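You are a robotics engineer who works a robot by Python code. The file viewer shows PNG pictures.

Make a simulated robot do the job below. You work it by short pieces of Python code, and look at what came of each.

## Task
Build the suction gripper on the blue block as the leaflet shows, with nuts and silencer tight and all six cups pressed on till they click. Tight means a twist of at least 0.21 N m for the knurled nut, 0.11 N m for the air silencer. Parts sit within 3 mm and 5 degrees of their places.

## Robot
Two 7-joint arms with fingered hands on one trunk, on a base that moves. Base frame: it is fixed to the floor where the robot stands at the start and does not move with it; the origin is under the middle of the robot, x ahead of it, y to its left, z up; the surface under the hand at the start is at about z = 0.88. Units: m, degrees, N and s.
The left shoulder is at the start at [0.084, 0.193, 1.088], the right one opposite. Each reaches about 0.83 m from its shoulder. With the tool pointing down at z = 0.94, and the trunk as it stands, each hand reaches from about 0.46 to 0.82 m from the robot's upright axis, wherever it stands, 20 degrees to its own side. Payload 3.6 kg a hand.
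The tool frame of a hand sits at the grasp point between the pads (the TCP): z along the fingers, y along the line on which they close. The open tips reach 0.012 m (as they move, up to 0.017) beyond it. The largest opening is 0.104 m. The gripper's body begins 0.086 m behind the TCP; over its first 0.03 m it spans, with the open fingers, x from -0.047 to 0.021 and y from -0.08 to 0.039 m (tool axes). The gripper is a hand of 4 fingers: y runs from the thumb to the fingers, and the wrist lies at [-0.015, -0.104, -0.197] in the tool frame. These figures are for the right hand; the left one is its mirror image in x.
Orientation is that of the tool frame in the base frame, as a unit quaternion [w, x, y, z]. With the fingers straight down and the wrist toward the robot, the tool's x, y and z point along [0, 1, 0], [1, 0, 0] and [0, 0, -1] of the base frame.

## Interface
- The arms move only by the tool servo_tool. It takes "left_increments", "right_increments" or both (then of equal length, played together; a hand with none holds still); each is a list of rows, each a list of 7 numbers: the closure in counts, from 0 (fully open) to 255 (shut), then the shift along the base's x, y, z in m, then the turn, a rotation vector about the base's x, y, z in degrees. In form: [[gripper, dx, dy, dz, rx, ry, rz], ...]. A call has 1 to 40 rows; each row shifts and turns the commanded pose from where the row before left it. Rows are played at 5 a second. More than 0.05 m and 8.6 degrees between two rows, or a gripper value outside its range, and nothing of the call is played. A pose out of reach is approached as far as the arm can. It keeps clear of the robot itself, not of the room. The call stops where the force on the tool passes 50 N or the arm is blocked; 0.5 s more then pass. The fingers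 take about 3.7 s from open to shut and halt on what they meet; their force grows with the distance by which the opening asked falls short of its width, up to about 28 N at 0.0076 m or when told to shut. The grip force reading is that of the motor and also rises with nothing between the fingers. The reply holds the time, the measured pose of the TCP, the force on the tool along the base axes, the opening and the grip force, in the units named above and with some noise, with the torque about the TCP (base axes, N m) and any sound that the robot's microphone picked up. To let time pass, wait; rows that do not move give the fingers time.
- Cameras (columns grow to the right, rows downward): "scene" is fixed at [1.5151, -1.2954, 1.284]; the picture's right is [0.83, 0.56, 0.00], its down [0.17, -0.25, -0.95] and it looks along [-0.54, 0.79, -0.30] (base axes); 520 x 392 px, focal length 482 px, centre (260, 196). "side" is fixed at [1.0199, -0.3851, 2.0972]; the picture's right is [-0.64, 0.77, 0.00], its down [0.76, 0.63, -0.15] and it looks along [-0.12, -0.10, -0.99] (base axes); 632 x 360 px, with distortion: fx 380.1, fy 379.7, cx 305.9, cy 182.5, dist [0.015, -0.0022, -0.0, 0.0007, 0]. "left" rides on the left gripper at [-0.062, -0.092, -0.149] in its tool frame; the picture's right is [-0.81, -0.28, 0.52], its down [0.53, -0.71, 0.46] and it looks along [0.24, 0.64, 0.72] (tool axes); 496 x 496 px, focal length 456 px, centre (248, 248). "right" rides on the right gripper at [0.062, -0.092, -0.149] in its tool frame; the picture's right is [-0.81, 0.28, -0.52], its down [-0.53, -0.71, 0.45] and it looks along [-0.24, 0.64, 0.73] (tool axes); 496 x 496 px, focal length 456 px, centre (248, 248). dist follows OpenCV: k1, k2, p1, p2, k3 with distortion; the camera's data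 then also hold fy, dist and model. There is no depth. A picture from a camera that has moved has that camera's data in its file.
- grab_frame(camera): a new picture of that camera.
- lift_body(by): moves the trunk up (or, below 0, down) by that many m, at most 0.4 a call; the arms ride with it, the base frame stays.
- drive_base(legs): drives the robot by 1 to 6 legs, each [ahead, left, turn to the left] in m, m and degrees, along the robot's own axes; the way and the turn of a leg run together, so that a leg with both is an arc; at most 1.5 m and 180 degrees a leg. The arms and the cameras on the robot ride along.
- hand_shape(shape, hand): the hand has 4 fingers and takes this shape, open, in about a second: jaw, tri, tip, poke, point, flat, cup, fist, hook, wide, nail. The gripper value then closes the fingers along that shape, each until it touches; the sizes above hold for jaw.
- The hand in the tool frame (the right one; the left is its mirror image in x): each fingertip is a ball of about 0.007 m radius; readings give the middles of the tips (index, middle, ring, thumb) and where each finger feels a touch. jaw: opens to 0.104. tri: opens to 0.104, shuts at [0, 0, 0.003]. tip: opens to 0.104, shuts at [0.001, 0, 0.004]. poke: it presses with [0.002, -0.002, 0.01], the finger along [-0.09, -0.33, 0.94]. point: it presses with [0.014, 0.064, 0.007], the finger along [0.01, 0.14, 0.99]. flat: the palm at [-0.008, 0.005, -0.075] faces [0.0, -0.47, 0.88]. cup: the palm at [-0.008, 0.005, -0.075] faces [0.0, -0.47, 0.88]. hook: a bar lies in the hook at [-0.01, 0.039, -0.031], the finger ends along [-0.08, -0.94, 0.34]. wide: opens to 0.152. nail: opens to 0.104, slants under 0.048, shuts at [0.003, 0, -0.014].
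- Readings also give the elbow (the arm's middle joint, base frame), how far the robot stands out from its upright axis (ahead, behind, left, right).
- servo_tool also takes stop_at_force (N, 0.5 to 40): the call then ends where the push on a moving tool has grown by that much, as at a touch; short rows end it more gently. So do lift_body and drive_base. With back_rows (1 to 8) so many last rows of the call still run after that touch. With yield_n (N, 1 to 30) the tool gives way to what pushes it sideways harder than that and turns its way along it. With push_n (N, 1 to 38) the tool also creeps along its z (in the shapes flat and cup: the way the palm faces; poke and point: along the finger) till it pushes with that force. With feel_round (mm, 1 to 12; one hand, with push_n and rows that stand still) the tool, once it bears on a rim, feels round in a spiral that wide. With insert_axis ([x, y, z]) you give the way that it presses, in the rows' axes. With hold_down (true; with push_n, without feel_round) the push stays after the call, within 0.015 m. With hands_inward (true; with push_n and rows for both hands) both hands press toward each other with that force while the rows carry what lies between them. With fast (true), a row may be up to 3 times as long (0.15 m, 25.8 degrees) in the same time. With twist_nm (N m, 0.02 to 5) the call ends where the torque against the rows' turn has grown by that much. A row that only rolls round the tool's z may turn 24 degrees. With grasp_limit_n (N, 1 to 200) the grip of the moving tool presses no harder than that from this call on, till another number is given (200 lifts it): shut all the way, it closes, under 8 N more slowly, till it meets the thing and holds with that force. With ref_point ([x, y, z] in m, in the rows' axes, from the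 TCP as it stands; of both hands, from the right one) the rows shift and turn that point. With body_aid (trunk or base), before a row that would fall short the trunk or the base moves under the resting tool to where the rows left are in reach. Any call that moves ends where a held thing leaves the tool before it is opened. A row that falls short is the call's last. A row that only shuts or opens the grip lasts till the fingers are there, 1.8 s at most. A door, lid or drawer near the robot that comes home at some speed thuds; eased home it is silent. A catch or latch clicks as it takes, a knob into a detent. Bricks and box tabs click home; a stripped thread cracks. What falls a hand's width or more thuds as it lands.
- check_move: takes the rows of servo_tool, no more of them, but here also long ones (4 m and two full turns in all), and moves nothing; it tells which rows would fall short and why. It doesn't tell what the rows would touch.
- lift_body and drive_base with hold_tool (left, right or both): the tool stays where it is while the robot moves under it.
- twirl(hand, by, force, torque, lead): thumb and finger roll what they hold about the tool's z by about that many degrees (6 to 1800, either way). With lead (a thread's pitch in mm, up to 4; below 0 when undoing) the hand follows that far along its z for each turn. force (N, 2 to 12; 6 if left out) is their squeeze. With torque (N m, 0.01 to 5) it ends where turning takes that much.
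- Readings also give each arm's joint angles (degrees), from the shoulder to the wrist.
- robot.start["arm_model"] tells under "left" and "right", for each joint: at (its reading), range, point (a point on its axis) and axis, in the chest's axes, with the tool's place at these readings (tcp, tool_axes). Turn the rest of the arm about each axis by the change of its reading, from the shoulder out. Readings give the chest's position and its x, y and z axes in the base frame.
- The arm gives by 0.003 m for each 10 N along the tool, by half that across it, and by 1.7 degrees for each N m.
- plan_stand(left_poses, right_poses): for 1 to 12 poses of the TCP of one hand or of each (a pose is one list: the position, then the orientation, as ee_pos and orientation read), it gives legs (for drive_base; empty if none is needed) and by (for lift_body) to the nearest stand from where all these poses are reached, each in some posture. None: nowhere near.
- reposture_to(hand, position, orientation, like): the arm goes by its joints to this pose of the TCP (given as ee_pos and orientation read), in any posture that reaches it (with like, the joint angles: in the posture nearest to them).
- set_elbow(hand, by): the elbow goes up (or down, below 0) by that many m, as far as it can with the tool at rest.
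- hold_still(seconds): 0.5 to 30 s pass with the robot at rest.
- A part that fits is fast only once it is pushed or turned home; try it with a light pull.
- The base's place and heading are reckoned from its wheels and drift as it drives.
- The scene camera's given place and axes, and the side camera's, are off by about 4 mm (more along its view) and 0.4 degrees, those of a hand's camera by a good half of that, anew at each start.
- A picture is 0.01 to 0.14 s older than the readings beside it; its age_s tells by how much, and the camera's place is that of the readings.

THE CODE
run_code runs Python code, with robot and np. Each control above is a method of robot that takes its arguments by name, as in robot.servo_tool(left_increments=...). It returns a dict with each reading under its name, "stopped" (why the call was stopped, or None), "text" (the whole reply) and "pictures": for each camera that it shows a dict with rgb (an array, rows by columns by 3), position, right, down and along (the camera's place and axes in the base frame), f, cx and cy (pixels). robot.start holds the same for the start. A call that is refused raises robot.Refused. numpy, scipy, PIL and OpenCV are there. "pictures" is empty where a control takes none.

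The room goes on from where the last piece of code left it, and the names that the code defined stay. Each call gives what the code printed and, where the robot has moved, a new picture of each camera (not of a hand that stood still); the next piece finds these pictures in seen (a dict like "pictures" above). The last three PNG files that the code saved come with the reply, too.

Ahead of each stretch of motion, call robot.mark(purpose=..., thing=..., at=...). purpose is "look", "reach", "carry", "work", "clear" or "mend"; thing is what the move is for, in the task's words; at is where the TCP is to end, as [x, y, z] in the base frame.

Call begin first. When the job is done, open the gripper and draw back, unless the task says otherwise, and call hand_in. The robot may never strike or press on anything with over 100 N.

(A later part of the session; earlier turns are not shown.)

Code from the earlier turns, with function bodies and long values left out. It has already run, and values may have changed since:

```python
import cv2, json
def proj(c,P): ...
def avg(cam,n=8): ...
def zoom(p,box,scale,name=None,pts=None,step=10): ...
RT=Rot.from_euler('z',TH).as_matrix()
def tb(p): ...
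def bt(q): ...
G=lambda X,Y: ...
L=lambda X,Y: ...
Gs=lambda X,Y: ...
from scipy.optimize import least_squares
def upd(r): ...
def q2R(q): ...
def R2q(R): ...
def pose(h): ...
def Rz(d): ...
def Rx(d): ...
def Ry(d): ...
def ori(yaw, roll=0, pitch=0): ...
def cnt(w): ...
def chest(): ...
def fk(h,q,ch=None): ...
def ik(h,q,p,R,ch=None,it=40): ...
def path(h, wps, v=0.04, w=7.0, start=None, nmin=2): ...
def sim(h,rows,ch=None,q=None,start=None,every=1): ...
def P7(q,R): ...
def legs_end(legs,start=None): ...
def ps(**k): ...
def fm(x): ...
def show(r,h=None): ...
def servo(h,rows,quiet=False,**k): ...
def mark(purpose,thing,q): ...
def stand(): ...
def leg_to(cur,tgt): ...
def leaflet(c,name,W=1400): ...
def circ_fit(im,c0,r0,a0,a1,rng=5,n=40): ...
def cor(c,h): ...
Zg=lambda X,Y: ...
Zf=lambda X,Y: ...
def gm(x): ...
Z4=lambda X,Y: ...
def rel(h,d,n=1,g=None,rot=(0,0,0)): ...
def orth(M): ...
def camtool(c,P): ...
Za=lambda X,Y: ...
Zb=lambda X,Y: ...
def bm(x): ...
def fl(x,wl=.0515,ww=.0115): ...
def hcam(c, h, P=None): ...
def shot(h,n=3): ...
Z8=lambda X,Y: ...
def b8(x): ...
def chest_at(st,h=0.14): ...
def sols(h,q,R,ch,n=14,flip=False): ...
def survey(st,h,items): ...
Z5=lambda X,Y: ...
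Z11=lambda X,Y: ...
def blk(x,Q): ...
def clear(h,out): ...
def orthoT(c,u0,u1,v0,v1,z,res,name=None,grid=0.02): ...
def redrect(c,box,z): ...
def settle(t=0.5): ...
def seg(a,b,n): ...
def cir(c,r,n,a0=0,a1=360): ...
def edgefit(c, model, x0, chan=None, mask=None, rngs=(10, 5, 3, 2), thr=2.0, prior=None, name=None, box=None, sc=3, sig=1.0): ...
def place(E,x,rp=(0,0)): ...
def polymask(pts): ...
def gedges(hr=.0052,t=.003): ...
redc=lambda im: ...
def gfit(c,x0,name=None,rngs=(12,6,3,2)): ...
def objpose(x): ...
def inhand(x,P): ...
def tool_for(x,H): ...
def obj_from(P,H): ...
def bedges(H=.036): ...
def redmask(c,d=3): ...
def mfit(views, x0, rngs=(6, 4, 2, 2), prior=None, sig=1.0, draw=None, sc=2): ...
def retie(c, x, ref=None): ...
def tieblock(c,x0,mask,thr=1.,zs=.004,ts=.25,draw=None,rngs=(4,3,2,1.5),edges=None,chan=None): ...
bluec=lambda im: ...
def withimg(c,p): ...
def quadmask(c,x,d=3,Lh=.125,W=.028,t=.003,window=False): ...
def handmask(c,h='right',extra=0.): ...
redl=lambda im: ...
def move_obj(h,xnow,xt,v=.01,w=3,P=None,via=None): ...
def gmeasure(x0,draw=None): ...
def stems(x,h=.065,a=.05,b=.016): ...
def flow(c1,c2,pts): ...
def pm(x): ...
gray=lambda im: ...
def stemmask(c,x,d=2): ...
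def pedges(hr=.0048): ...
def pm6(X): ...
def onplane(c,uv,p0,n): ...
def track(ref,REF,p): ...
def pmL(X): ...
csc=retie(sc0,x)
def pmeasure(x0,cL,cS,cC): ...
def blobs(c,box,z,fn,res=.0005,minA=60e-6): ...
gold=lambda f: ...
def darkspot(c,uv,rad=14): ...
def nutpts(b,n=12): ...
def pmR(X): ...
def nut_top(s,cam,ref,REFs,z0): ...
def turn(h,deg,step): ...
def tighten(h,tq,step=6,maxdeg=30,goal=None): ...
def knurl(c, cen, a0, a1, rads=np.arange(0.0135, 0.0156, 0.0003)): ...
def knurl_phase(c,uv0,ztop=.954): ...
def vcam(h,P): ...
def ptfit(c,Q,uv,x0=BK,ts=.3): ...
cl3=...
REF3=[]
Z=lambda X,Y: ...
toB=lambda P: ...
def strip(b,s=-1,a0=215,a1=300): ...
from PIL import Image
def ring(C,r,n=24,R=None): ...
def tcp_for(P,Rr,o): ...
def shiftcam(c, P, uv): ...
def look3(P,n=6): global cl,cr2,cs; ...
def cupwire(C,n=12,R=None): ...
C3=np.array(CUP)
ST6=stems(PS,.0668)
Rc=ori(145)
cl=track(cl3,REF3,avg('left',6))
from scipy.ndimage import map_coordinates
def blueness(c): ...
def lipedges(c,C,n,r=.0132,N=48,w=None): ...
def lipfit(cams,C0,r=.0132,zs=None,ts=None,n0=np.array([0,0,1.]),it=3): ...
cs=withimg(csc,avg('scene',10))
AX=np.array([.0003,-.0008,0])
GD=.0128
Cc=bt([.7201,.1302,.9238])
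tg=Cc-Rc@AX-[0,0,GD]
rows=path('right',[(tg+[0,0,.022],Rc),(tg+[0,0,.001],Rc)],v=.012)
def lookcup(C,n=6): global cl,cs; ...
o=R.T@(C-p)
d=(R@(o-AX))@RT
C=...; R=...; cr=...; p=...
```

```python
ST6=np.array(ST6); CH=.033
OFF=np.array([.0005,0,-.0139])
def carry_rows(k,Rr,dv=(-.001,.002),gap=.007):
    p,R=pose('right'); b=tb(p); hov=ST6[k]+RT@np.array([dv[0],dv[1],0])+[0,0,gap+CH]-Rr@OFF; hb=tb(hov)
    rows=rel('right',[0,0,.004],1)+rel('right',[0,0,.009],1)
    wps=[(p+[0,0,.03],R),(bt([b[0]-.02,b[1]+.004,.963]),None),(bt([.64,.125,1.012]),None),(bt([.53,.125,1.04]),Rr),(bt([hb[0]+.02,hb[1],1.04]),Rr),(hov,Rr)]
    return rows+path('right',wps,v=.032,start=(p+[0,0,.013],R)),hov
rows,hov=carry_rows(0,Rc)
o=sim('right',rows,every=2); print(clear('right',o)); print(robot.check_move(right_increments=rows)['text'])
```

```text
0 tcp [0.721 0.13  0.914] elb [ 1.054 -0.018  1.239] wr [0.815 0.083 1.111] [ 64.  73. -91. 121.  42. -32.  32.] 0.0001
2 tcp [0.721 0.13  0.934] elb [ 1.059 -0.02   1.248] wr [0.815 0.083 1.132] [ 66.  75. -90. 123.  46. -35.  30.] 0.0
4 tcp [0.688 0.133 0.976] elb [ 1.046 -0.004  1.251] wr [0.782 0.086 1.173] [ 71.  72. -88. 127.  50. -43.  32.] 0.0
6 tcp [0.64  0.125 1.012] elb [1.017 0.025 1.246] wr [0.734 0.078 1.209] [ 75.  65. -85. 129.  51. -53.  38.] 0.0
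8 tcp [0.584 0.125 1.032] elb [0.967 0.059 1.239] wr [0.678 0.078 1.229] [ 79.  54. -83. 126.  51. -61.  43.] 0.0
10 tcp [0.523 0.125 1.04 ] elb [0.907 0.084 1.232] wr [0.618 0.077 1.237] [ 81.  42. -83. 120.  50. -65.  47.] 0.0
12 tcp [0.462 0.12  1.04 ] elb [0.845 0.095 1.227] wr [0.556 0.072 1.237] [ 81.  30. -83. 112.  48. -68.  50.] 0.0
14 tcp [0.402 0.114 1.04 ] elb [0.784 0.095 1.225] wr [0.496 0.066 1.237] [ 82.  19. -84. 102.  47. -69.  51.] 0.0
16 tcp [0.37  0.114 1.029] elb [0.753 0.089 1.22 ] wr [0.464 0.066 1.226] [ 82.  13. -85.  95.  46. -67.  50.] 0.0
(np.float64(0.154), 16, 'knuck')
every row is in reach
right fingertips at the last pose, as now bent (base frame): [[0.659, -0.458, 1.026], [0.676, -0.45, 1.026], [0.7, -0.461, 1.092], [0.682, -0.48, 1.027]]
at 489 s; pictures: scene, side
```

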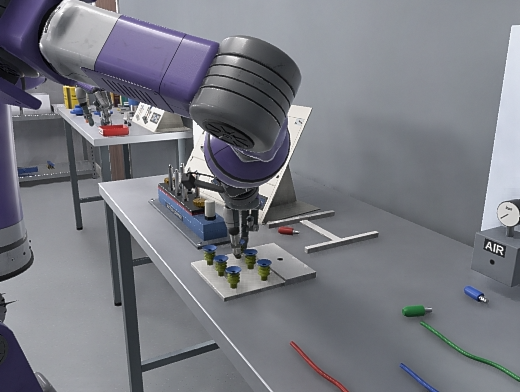

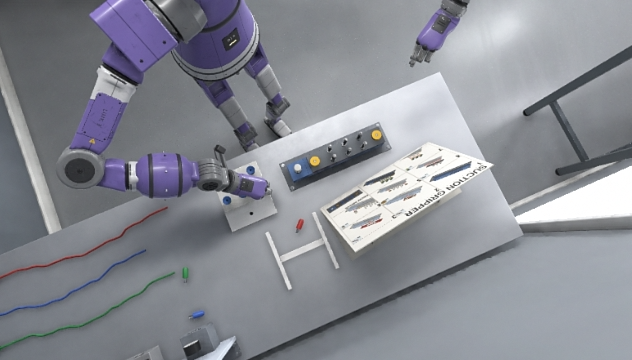

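```python
def do_carry(rows,hov,gl=11):
    mark('carry','cup',hov)
    r=servo('right',rows[:2],quiet=True,grasp_limit_n=gl); print(r['right_force'],r['right_width'],r['stopped'])
    if r['stopped'] or abs(r['right_force'][2])>2.5 or r['right_width']<.010: show(r,'right'); return False
    r=servo('right',rows[2:]); return not r['stopped']
def lookstem(k,C=None,n=None,nimg=6):
    global cl,cs,cr
    cr=shot('right',3); cl=track(cl3,REF3,avg('left',nimg)); cs=withimg(csc,avg('scene',nimg+6))
    drawstem(k)
def drawstem(k,extra=None):
    S=ST6[k]; ax=np.array([S+[0,0,h] for h in (-.0085,0,.01,.02,.03,.04)])
    if extra is not None: ax=np.r_[ax,extra]
    uv=proj(cl,S[None])[0]; zoom(cl,(uv[0]-60,uv[1]-65,uv[0]+40,uv[1]+35),9,'l.png',pts=proj(cl,ax))
    uv=proj(cs,S[None])[0]; zoom(cs,(uv[0]-25,uv[1]-30,uv[0]+35,uv[1]+20),15,'sc.png',pts=proj(cs,ax))
    zoom(cr,(120,250,340,496),4,'r.png',pts=np.r_[proj(cr,ax),proj(cr,ST6)])
if do_carry(rows,hov):
    lookstem(0); p,R=pose('right'); C,n,Es=lipfit([cr,cl],p+R@OFF); print('in tool',R.T@(C-p))
```

```text
[-1.3, 0.6, 0.5] 0.014 None
t 493.1 stopped None
right tcp [0.3696 0.1152 1.0284] y [-0.821  0.571  0.002] z [-0.003  0.    -1.   ] F [ 0.   0.1 -0.6] T [ 0.02 -0.02  0.01] w 0.0144 gf 11.0
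  q [82.6, 13.3, -85.8, 94.5, 46.9, -66.1, 50.7] elb [0.751 0.091 1.228] tips [[0.0082, 0.014, 0.0039], [-0.0091, 0.0143, 0.0037], [-0.0254, -0.0047, -0.0657], [0.0007, -0.0147, 0.0034]]
   {'right_touch': [[0.0063, 0.0101, 0.0035], [-0.0059, 0.0103, 0.0049], None, [0.0003, -0.0098, 0.0021]], "right joints allow a turn about the tool's z of": [100.0, -100.0], 'trunk travel left (down, up)': [-0.53, 0.006], 'robot x, y, heading': [0.7327, -0.9382, 83.0], 'stands out': [0.514, 0.26, 0.58, 0.292], 'chest position': [0.7326, -0.9488, 1.3101], 'stops so far': 1}
  track [ 0.0002 -0.0001 -0.0001 -0.0001  0.0001 -0.0001] 0.028
  lip [0.3698 0.1138 1.0426] tilt [-1.8  2.2] n [30, 48] res [np.float64(0.3), np.float64(0.22)]
in tool [ 0.0011 -0.001  -0.0142]
at 493 s; pictures: scene, right, side, l.png, sc.png, r.png
```

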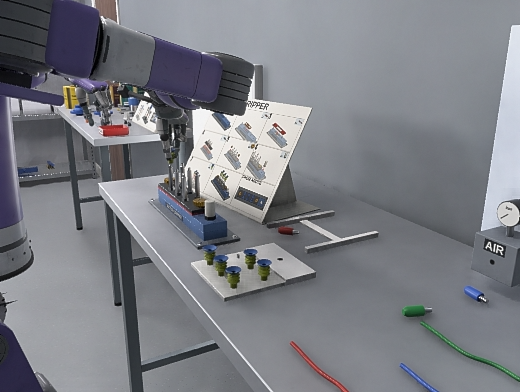

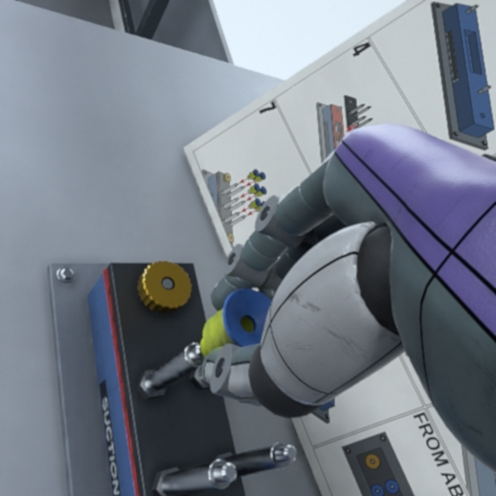

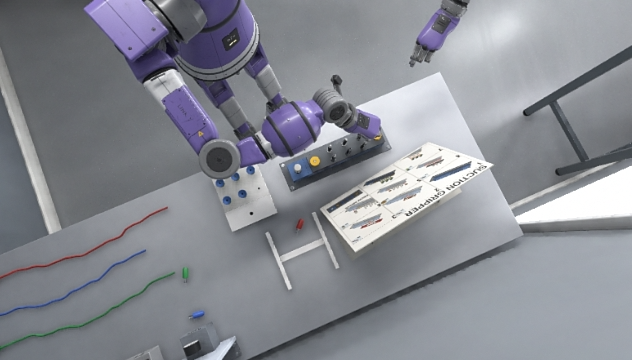

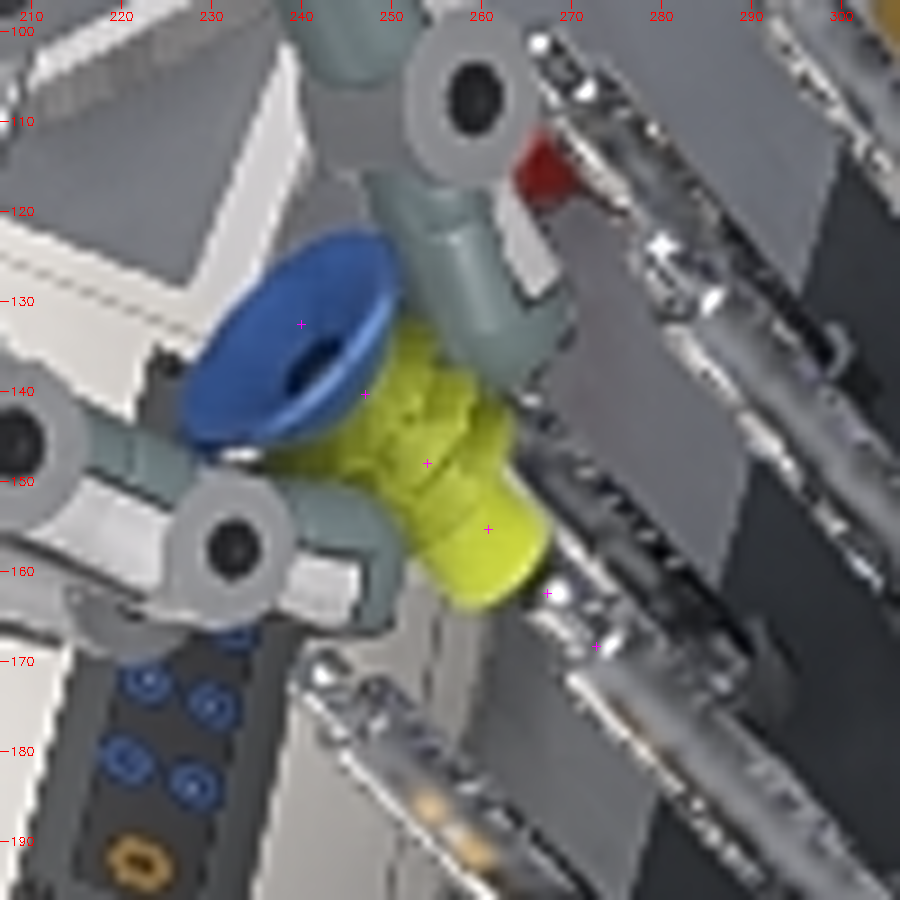

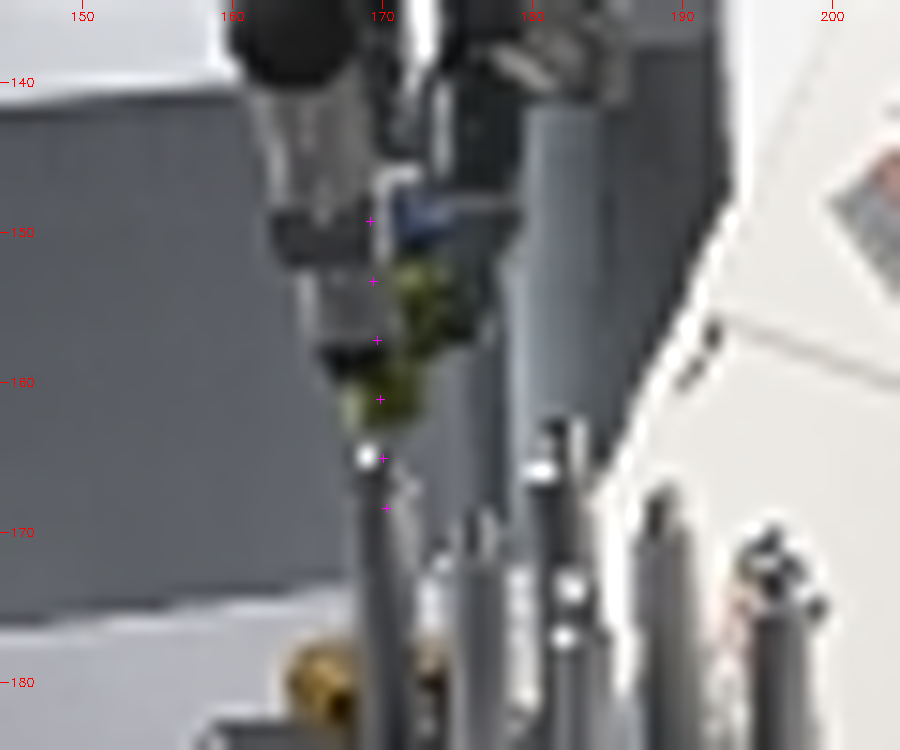

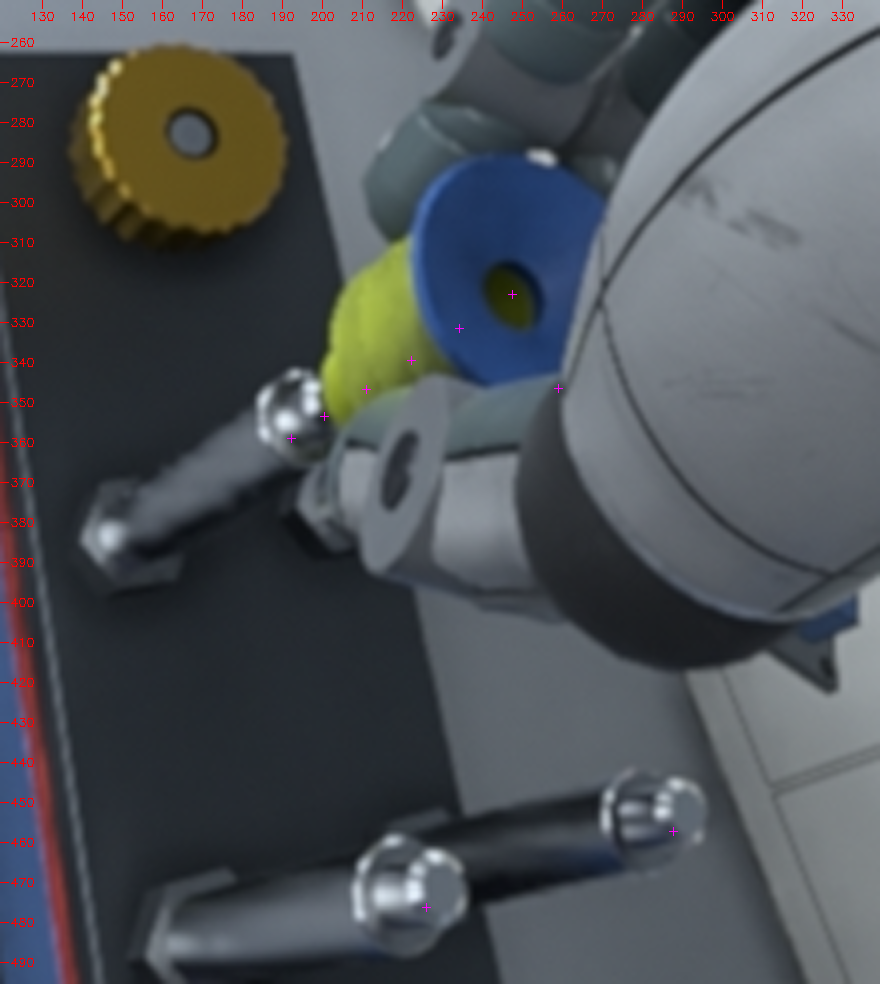

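```python
def strip(c,S,h0=-.045,h1=.05,w=.02,res=.0001):
    d=S-c['position']; d[2]=0; d/=np.linalg.norm(d); e=np.array([d[1],-d[0],0])
    xs=np.arange(-w,w+res/2,res); hs=np.arange(h1,h0,-res); X,H=np.meshgrid(xs,hs)
    uv=proj(c,S+X.reshape(-1,1)*e+H.reshape(-1,1)*np.array([0,0,1.])).astype(np.float32)
    return cv2.remap(c['rgb'],uv[:,0].reshape(X.shape),uv[:,1].reshape(X.shape),cv2.INTER_CUBIC),xs,hs,e
def strips(S,cams,name='st.png',**k):
    out=[]
    for c in cams:
        im,xs,hs,e=strip(c,S,**k); im=np.ascontiguousarray(im); x0=len(xs)//2
        for dx,col in ((0,(255,0,255)),(-55,(255,0,0)),(55,(255,0,0))): im[::6,x0+dx]=col; im[1::6,x0+dx]=col
        for h in range(-40,50,10):
            y=int(np.abs(hs-h/1000).argmin()); cv2.line(im,(0,y),(12,y),(255,0,0),1); cv2.putText(im,str(h),(14,y+4),0,.4,(255,0,0),1)
        im[:,-2:]=255; out.append(im); print('  e',(e@RT).round(2))
    Image.fromarray(np.concatenate(out,1)).save(name)
def tieT(c,Ps,uvs):
    def cam(y): d=dict(c); d['position']=c['position']+y; return d
    f=least_squares(lambda y:np.r_[(proj(cam(y),np.array(Ps))-np.array(uvs)).ravel(),y[2]/.001*.5],np.zeros(3),x_scale=1e-3); print('  tie',(f.x@RT).round(4),np.abs(f.fun).max().round(2)); return cam(f.x)
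dz=np.array([0,0,.0085])
crt=tieT(cr,[ST6[2],ST6[3],ST6[0]-dz],[(229.8,471.5),(290.5,452),(195.3,353.5)])
strips(ST6[0],[cl,crt,cs])
C,n,Es=lipfit([crt,cl],p+R@OFF); print((C-ST6[0])@RT)
C,n,Es=lipfit([crt,cl],p+R@OFF,ts=.005); print((C-ST6[0])@RT)
```

```text
tie [ 0.0017 -0.0011 -0.0015] 0.8
  e [ 0.66 -0.75  0.  ]
  e [0.91 0.4  0.  ]
  e [0.29 0.96 0.  ]
  lip [0.371  0.1136 1.0412] tilt [-4.2 -3. ] n [31, 48] res [np.float64(0.49), np.float64(0.43)]
[-0.      0.0022  0.0384]
  lip [0.3709 0.1136 1.0412] tilt [-4.8 -2.4] n [31, 48] res [np.float64(0.4), np.float64(0.34)]
[-0.0001  0.0022  0.0384]
at 493 s; pictures: st.png
```

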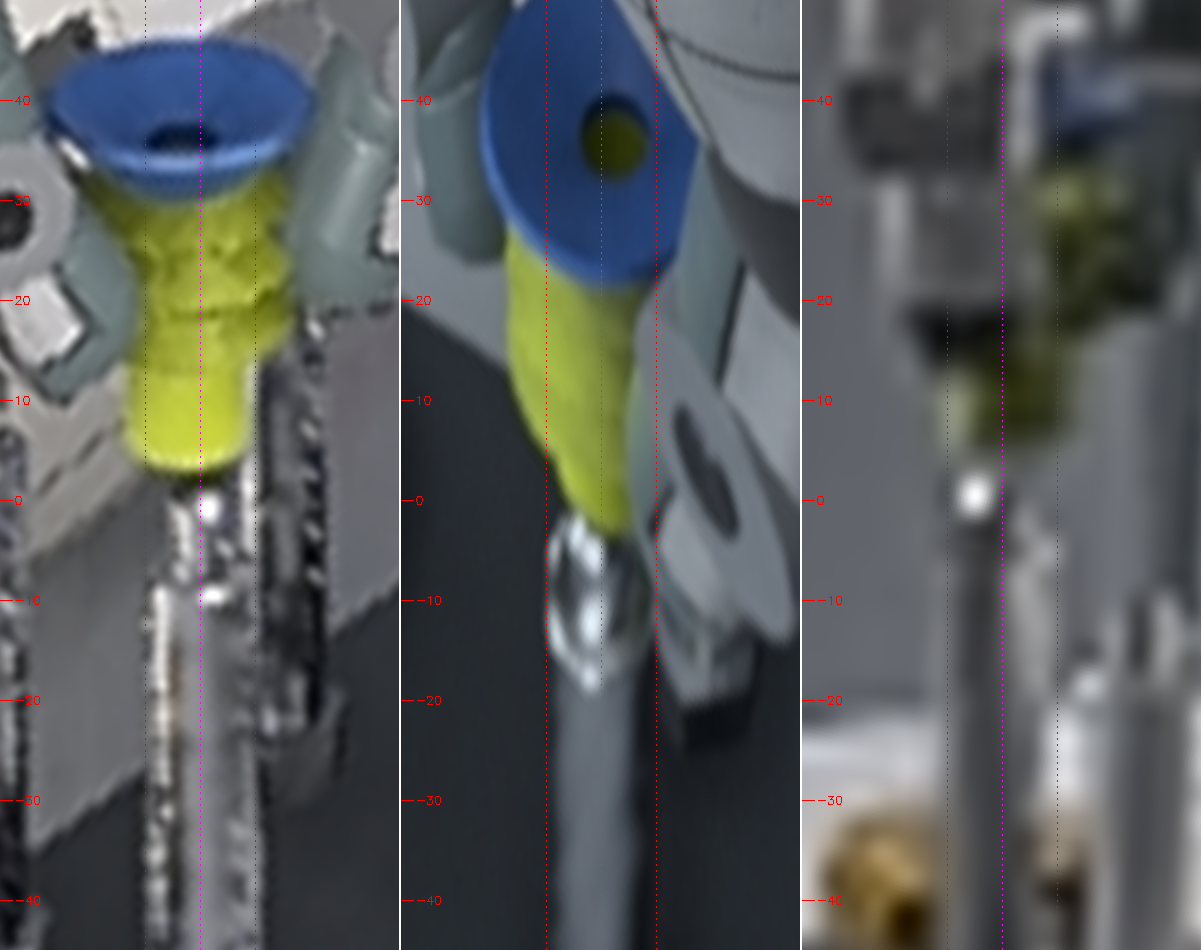

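```python
p,R=pose('right'); d=np.array([-.0005,-.0024,-.003]); mark('carry','cup',p+RT@d)
r=servo('right',rel('right',d,2))
lookstem(0); strips(ST6[0],[cl,cr,cs])
```

```text
t 493.7 stopped None
right tcp [0.3684 0.1119 1.0266] y [-0.821  0.571  0.005] z [-0.006  0.    -1.   ] F [-0.1 -0.2 -0.3] T [ 0.02  0.01 -0.02] w 0.0144 gf 10.7
  q [82.3, 13.0, -85.9, 94.6, 46.3, -66.1, 51.1] elb [0.751 0.09  1.223] tips [[0.0082, 0.014, 0.0039], [-0.0091, 0.0143, 0.0037], [-0.0254, -0.0047, -0.0657], [0.0007, -0.0147, 0.0034]]
   {'right_touch': [[0.0067, 0.0097, 0.0035], [-0.006, 0.0104, 0.0037], None, [0.0002, -0.0105, 0.0031]], "right joints allow a turn about the tool's z of": [100.0, -100.0], 'trunk travel left (down, up)': [-0.53, 0.006], 'robot x, y, heading': [0.7326, -0.9382, 83.0], 'stands out': [0.512, 0.26, 0.58, 0.29], 'chest position': [0.7324, -0.9488, 1.3101], 'stops so far': 1}
  track [ 0.     -0.0002 -0.0001 -0.0003 -0.     -0.    ] 0.038
  e [ 0.66 -0.75  0.  ]
  e [0.93 0.38 0.  ]
  e [0.29 0.96 0.  ]
at 494 s; pictures: scene, side, sc.png, r.png, st.png
```

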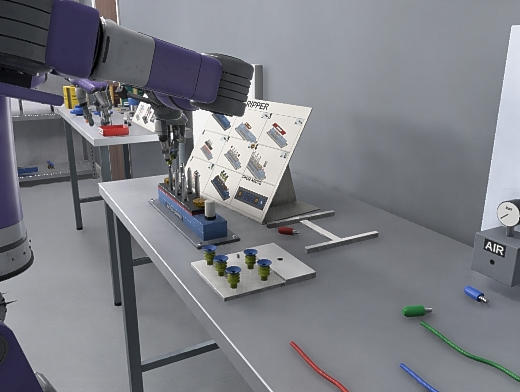

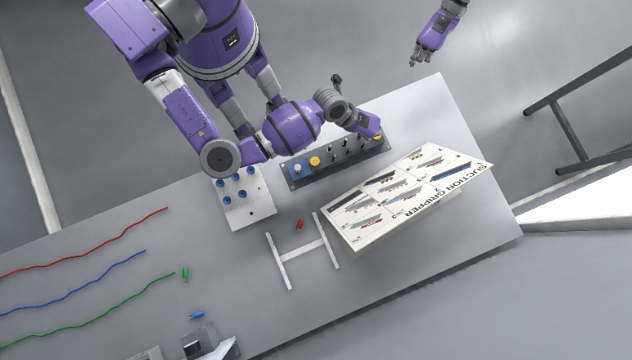

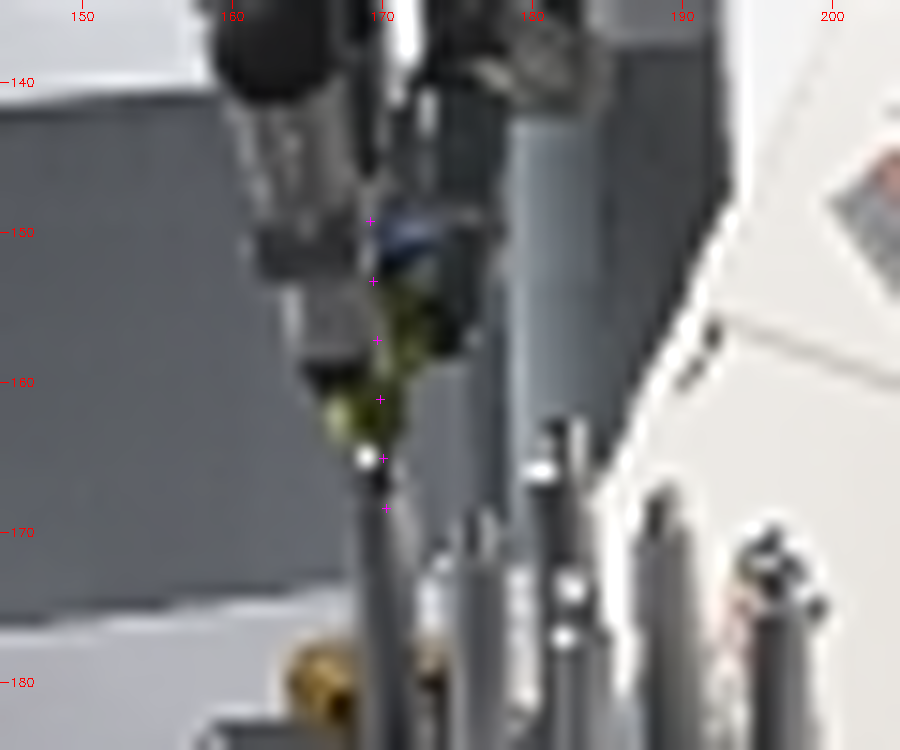

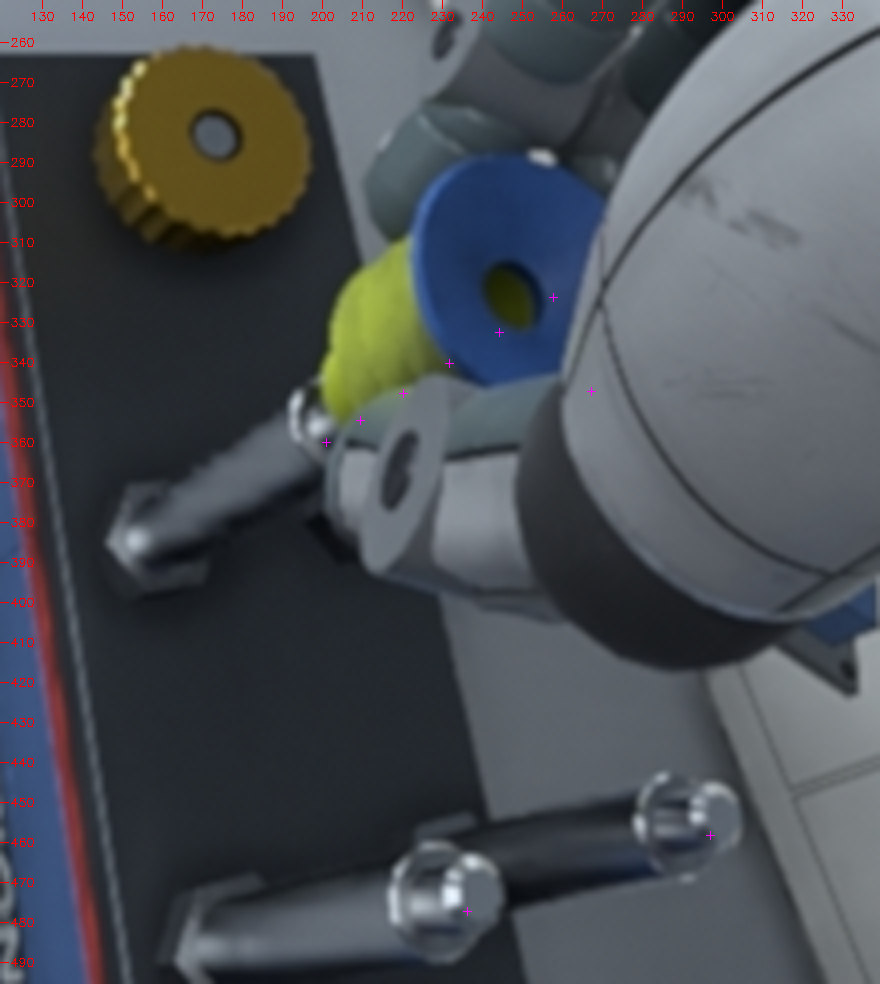

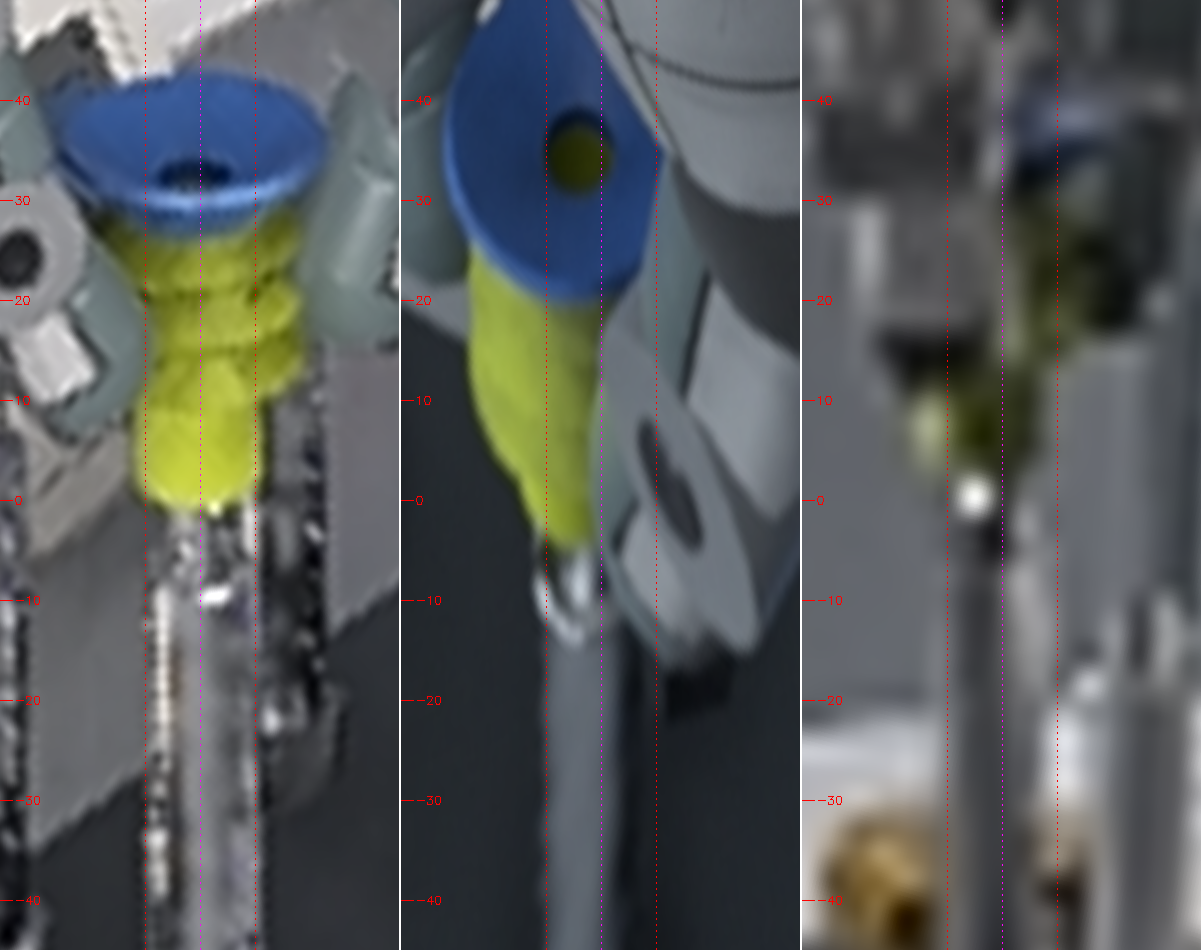

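```python
p,R=pose('right'); z0=p[2]; mark('work','cup',p-[0,0,.011])
rows=rel('right',[.0006,.0001,-.001],1)+rel('right',[0,0,-.013],10)
r=servo('right',rows,stop_at_force=3.5); print('sank',z0-pose('right')[0][2])
lookstem(0); strips(ST6[0],[cl,cr,cs])
```

```text
t 496.1 stopped stopped in row 9 (right hand): the force on the tool changed by as much as was asked; the commanded pose now lies on the row's line, as far along as the tool got
right tcp [0.3699 0.1128 1.0181] y [-0.821  0.571  0.005] z [-0.006  0.    -1.   ] F [0.7 0.4 0.2] T [ 0.02  0.01 -0.01] w 0.0144 gf 10.7
  q [81.4, 13.2, -86.3, 94.3, 45.3, -65.5, 51.2] elb [0.755 0.088 1.216] tips [[0.0082, 0.014, 0.0039], [-0.0091, 0.0143, 0.0037], [-0.0254, -0.0047, -0.0657], [0.0007, -0.0147, 0.0034]]
   {'right_touch': [[0.0058, 0.0107, 0.0039], [-0.0058, 0.0095, 0.0035], None, [-0.0001, -0.0106, 0.0029]], "right joints allow a turn about the tool's z of": [100.0, -100.0], 'trunk travel left (down, up)': [-0.53, 0.006], 'robot x, y, heading': [0.7327, -0.9382, 83.0], 'stands out': [0.512, 0.26, 0.58, 0.291], 'chest position': [0.7325, -0.9488, 1.3101], 'stops so far': 1, 'stopped in row 9 (right hand)': "the force on the tool changed by as much as was asked; the commanded pose now lies on the row's line, as far along as the tool got"}
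sank 0.008499999999999952
  track [ 0.0002 -0.0003 -0.0003 -0.0001 -0.0002  0.    ] 0.043
  e [ 0.66 -0.75  0.  ]
  e [0.92 0.39 0.  ]
  e [0.29 0.96 0.  ]
at 496 s; pictures: scene, right, side, sc.png, r.png, st.png
```

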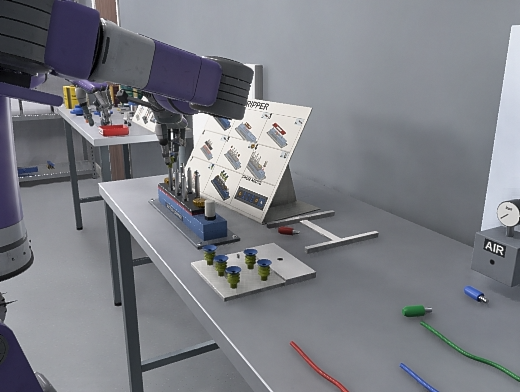

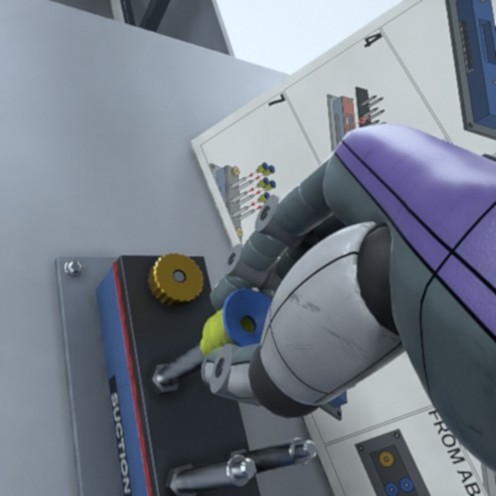

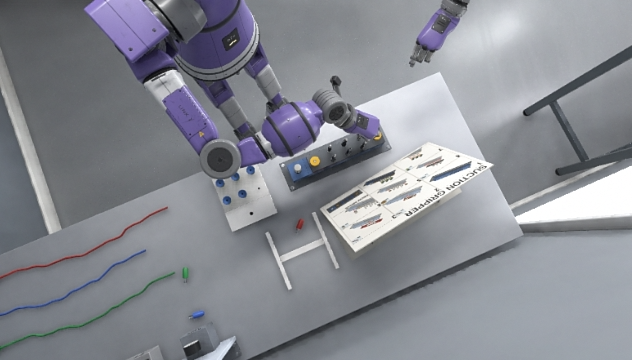

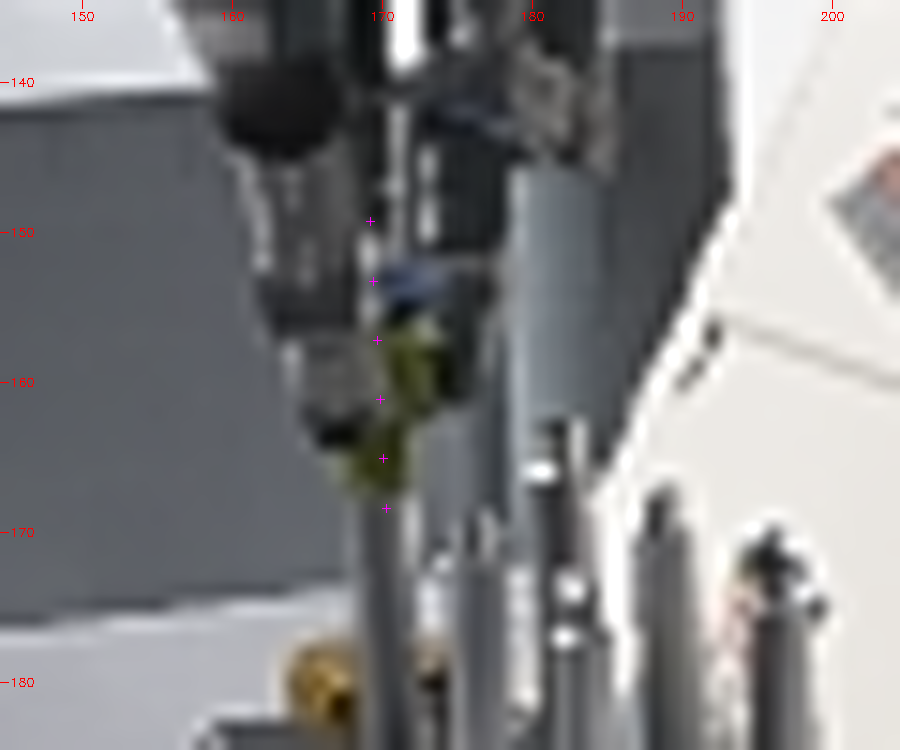

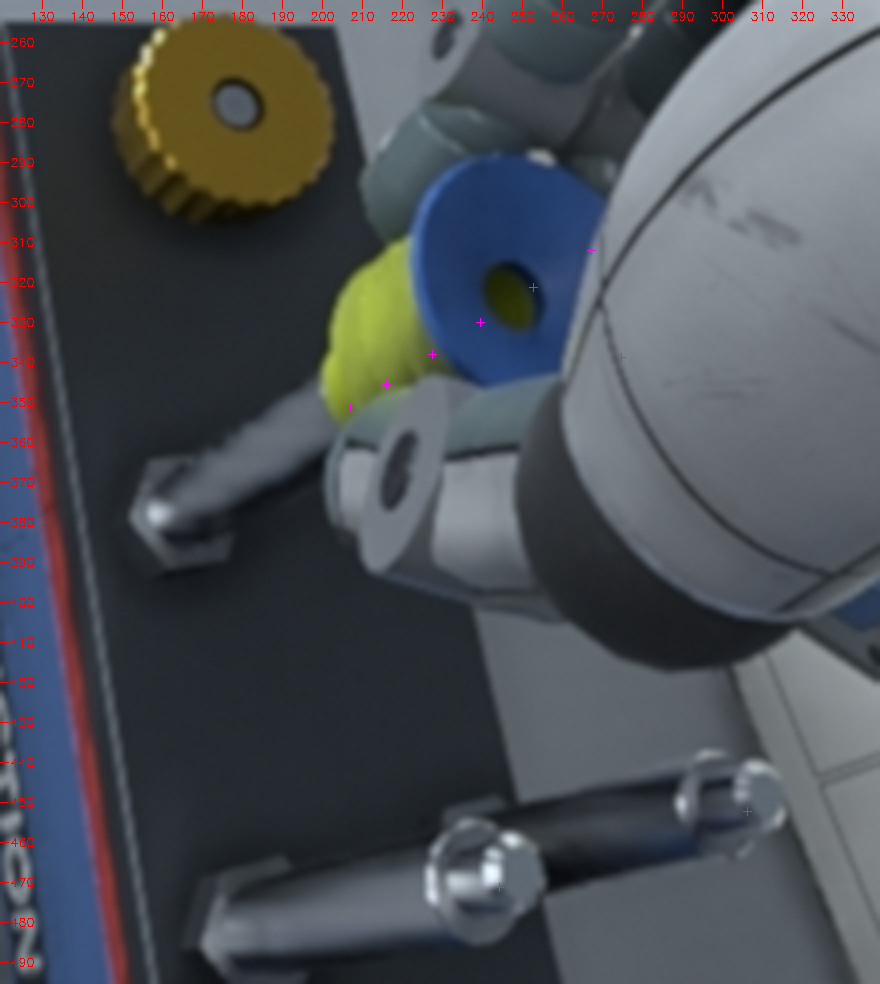

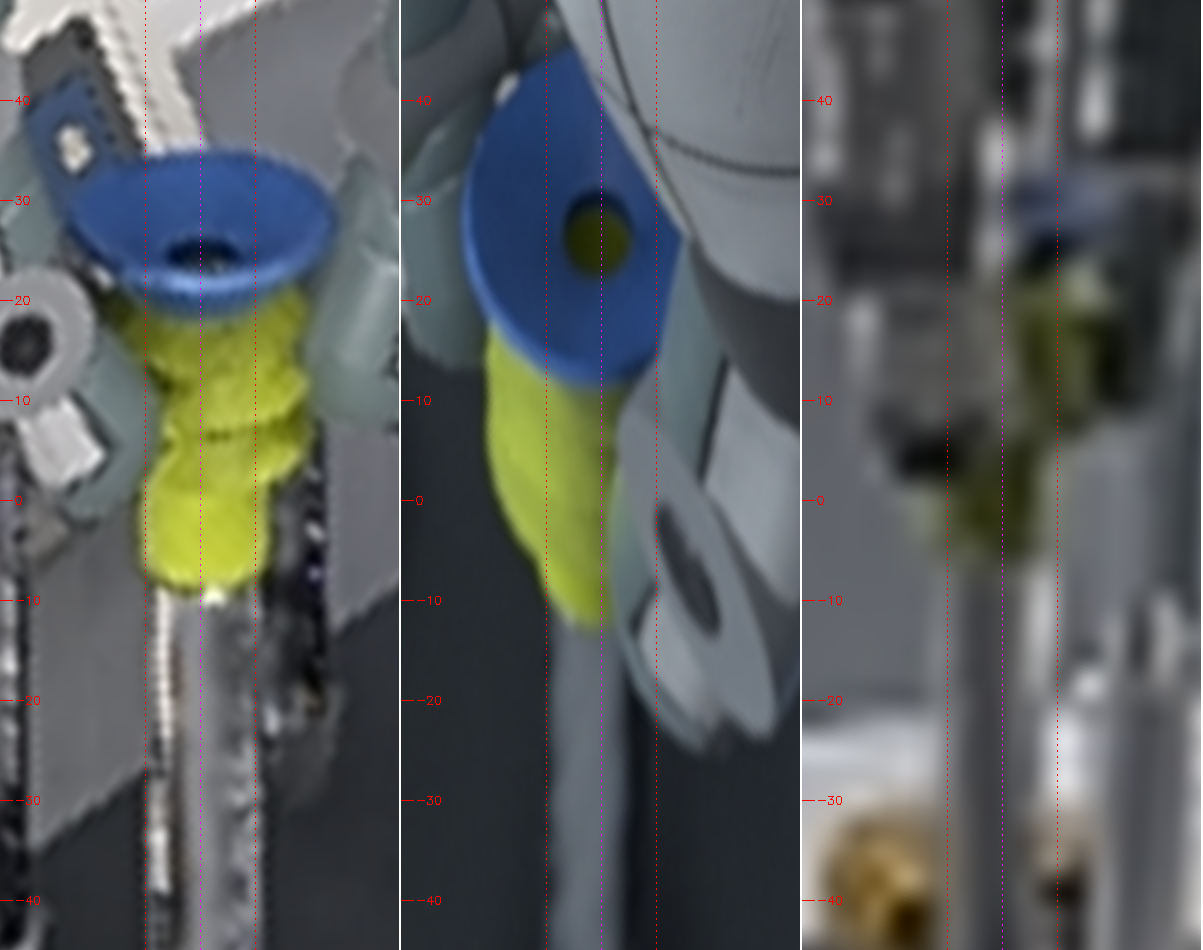

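```python
p,R=pose('right'); z1=p[2]; mark('work','cup',p-[0,0,.003])
r=servo('right',rel('right',[0,0,0],6),push_n=12,grasp_limit_n=16); print('sank',z1-pose('right')[0][2]); print(r['text'][-300:])
lookstem(0); strips(ST6[0],[cl,cr,cs])
```

```text
t 497.4 stopped None
right tcp [0.3678 0.1117 1.0158] y [-0.819  0.574  0.011] z [-0.01   0.005 -1.   ] F [ 3.  -1.6 11.3] T [0.   0.04 0.  ] w 0.0129 gf 15.8
  q [80.9, 13.1, -86.3, 94.1, 44.7, -65.1, 51.2] elb [0.753 0.088 1.217] tips [[0.0089, 0.0134, 0.0039], [-0.0104, 0.0131, 0.0043], [-0.0254, -0.0047, -0.0657], [-0.0008, -0.0146, 0.0028]]
   {'left_mean force': [0.26, -0.11, 0.14], 'right_mean force': [1.36, -1.4, 9.41], 'right_touch': [[0.0064, 0.0103, 0.0031], [-0.0059, 0.0099, 0.0045], None, [-0.0016, -0.0098, 0.0029]], "right joints allow a turn about the tool's z of": [100.0, -100.0], 'trunk travel left (down, up)': [-0.53, 0.006], 'robot x, y, heading': [0.7327, -0.9382, 83.0], 'stands out': [0.511, 0.26, 0.58, 0.291], 'chest position': [0.7322, -0.9501, 1.3117], 'heard': 'snap', 'stops so far': 1}
sank 0.0022999999999999687
 -100.0]
trunk travel left (down, up): [-0.53, 0.006]
robot x, y, heading: [0.7327, -0.9382, 83.0]
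stands out: [0.511, 0.26, 0.58, 0.291]
chest position: [0.7322, -0.9501, 1.3117]
chest axes: [[0.1231, 0.9816, -0.1458], [-0.9922, 0.1244, 0.0004], [0.0185, 0.1447, 0.9893]]
heard: snap
stops so far: 1
  track [ 0.0004 -0.0007  0.0003 -0.001   0.0004 -0.0004] 0.035
  e [ 0.66 -0.75  0.  ]
  e [0.93 0.37 0.  ]
  e [0.29 0.96 0.  ]
at 497 s; pictures: scene, side, sc.png, r.png, st.png
```

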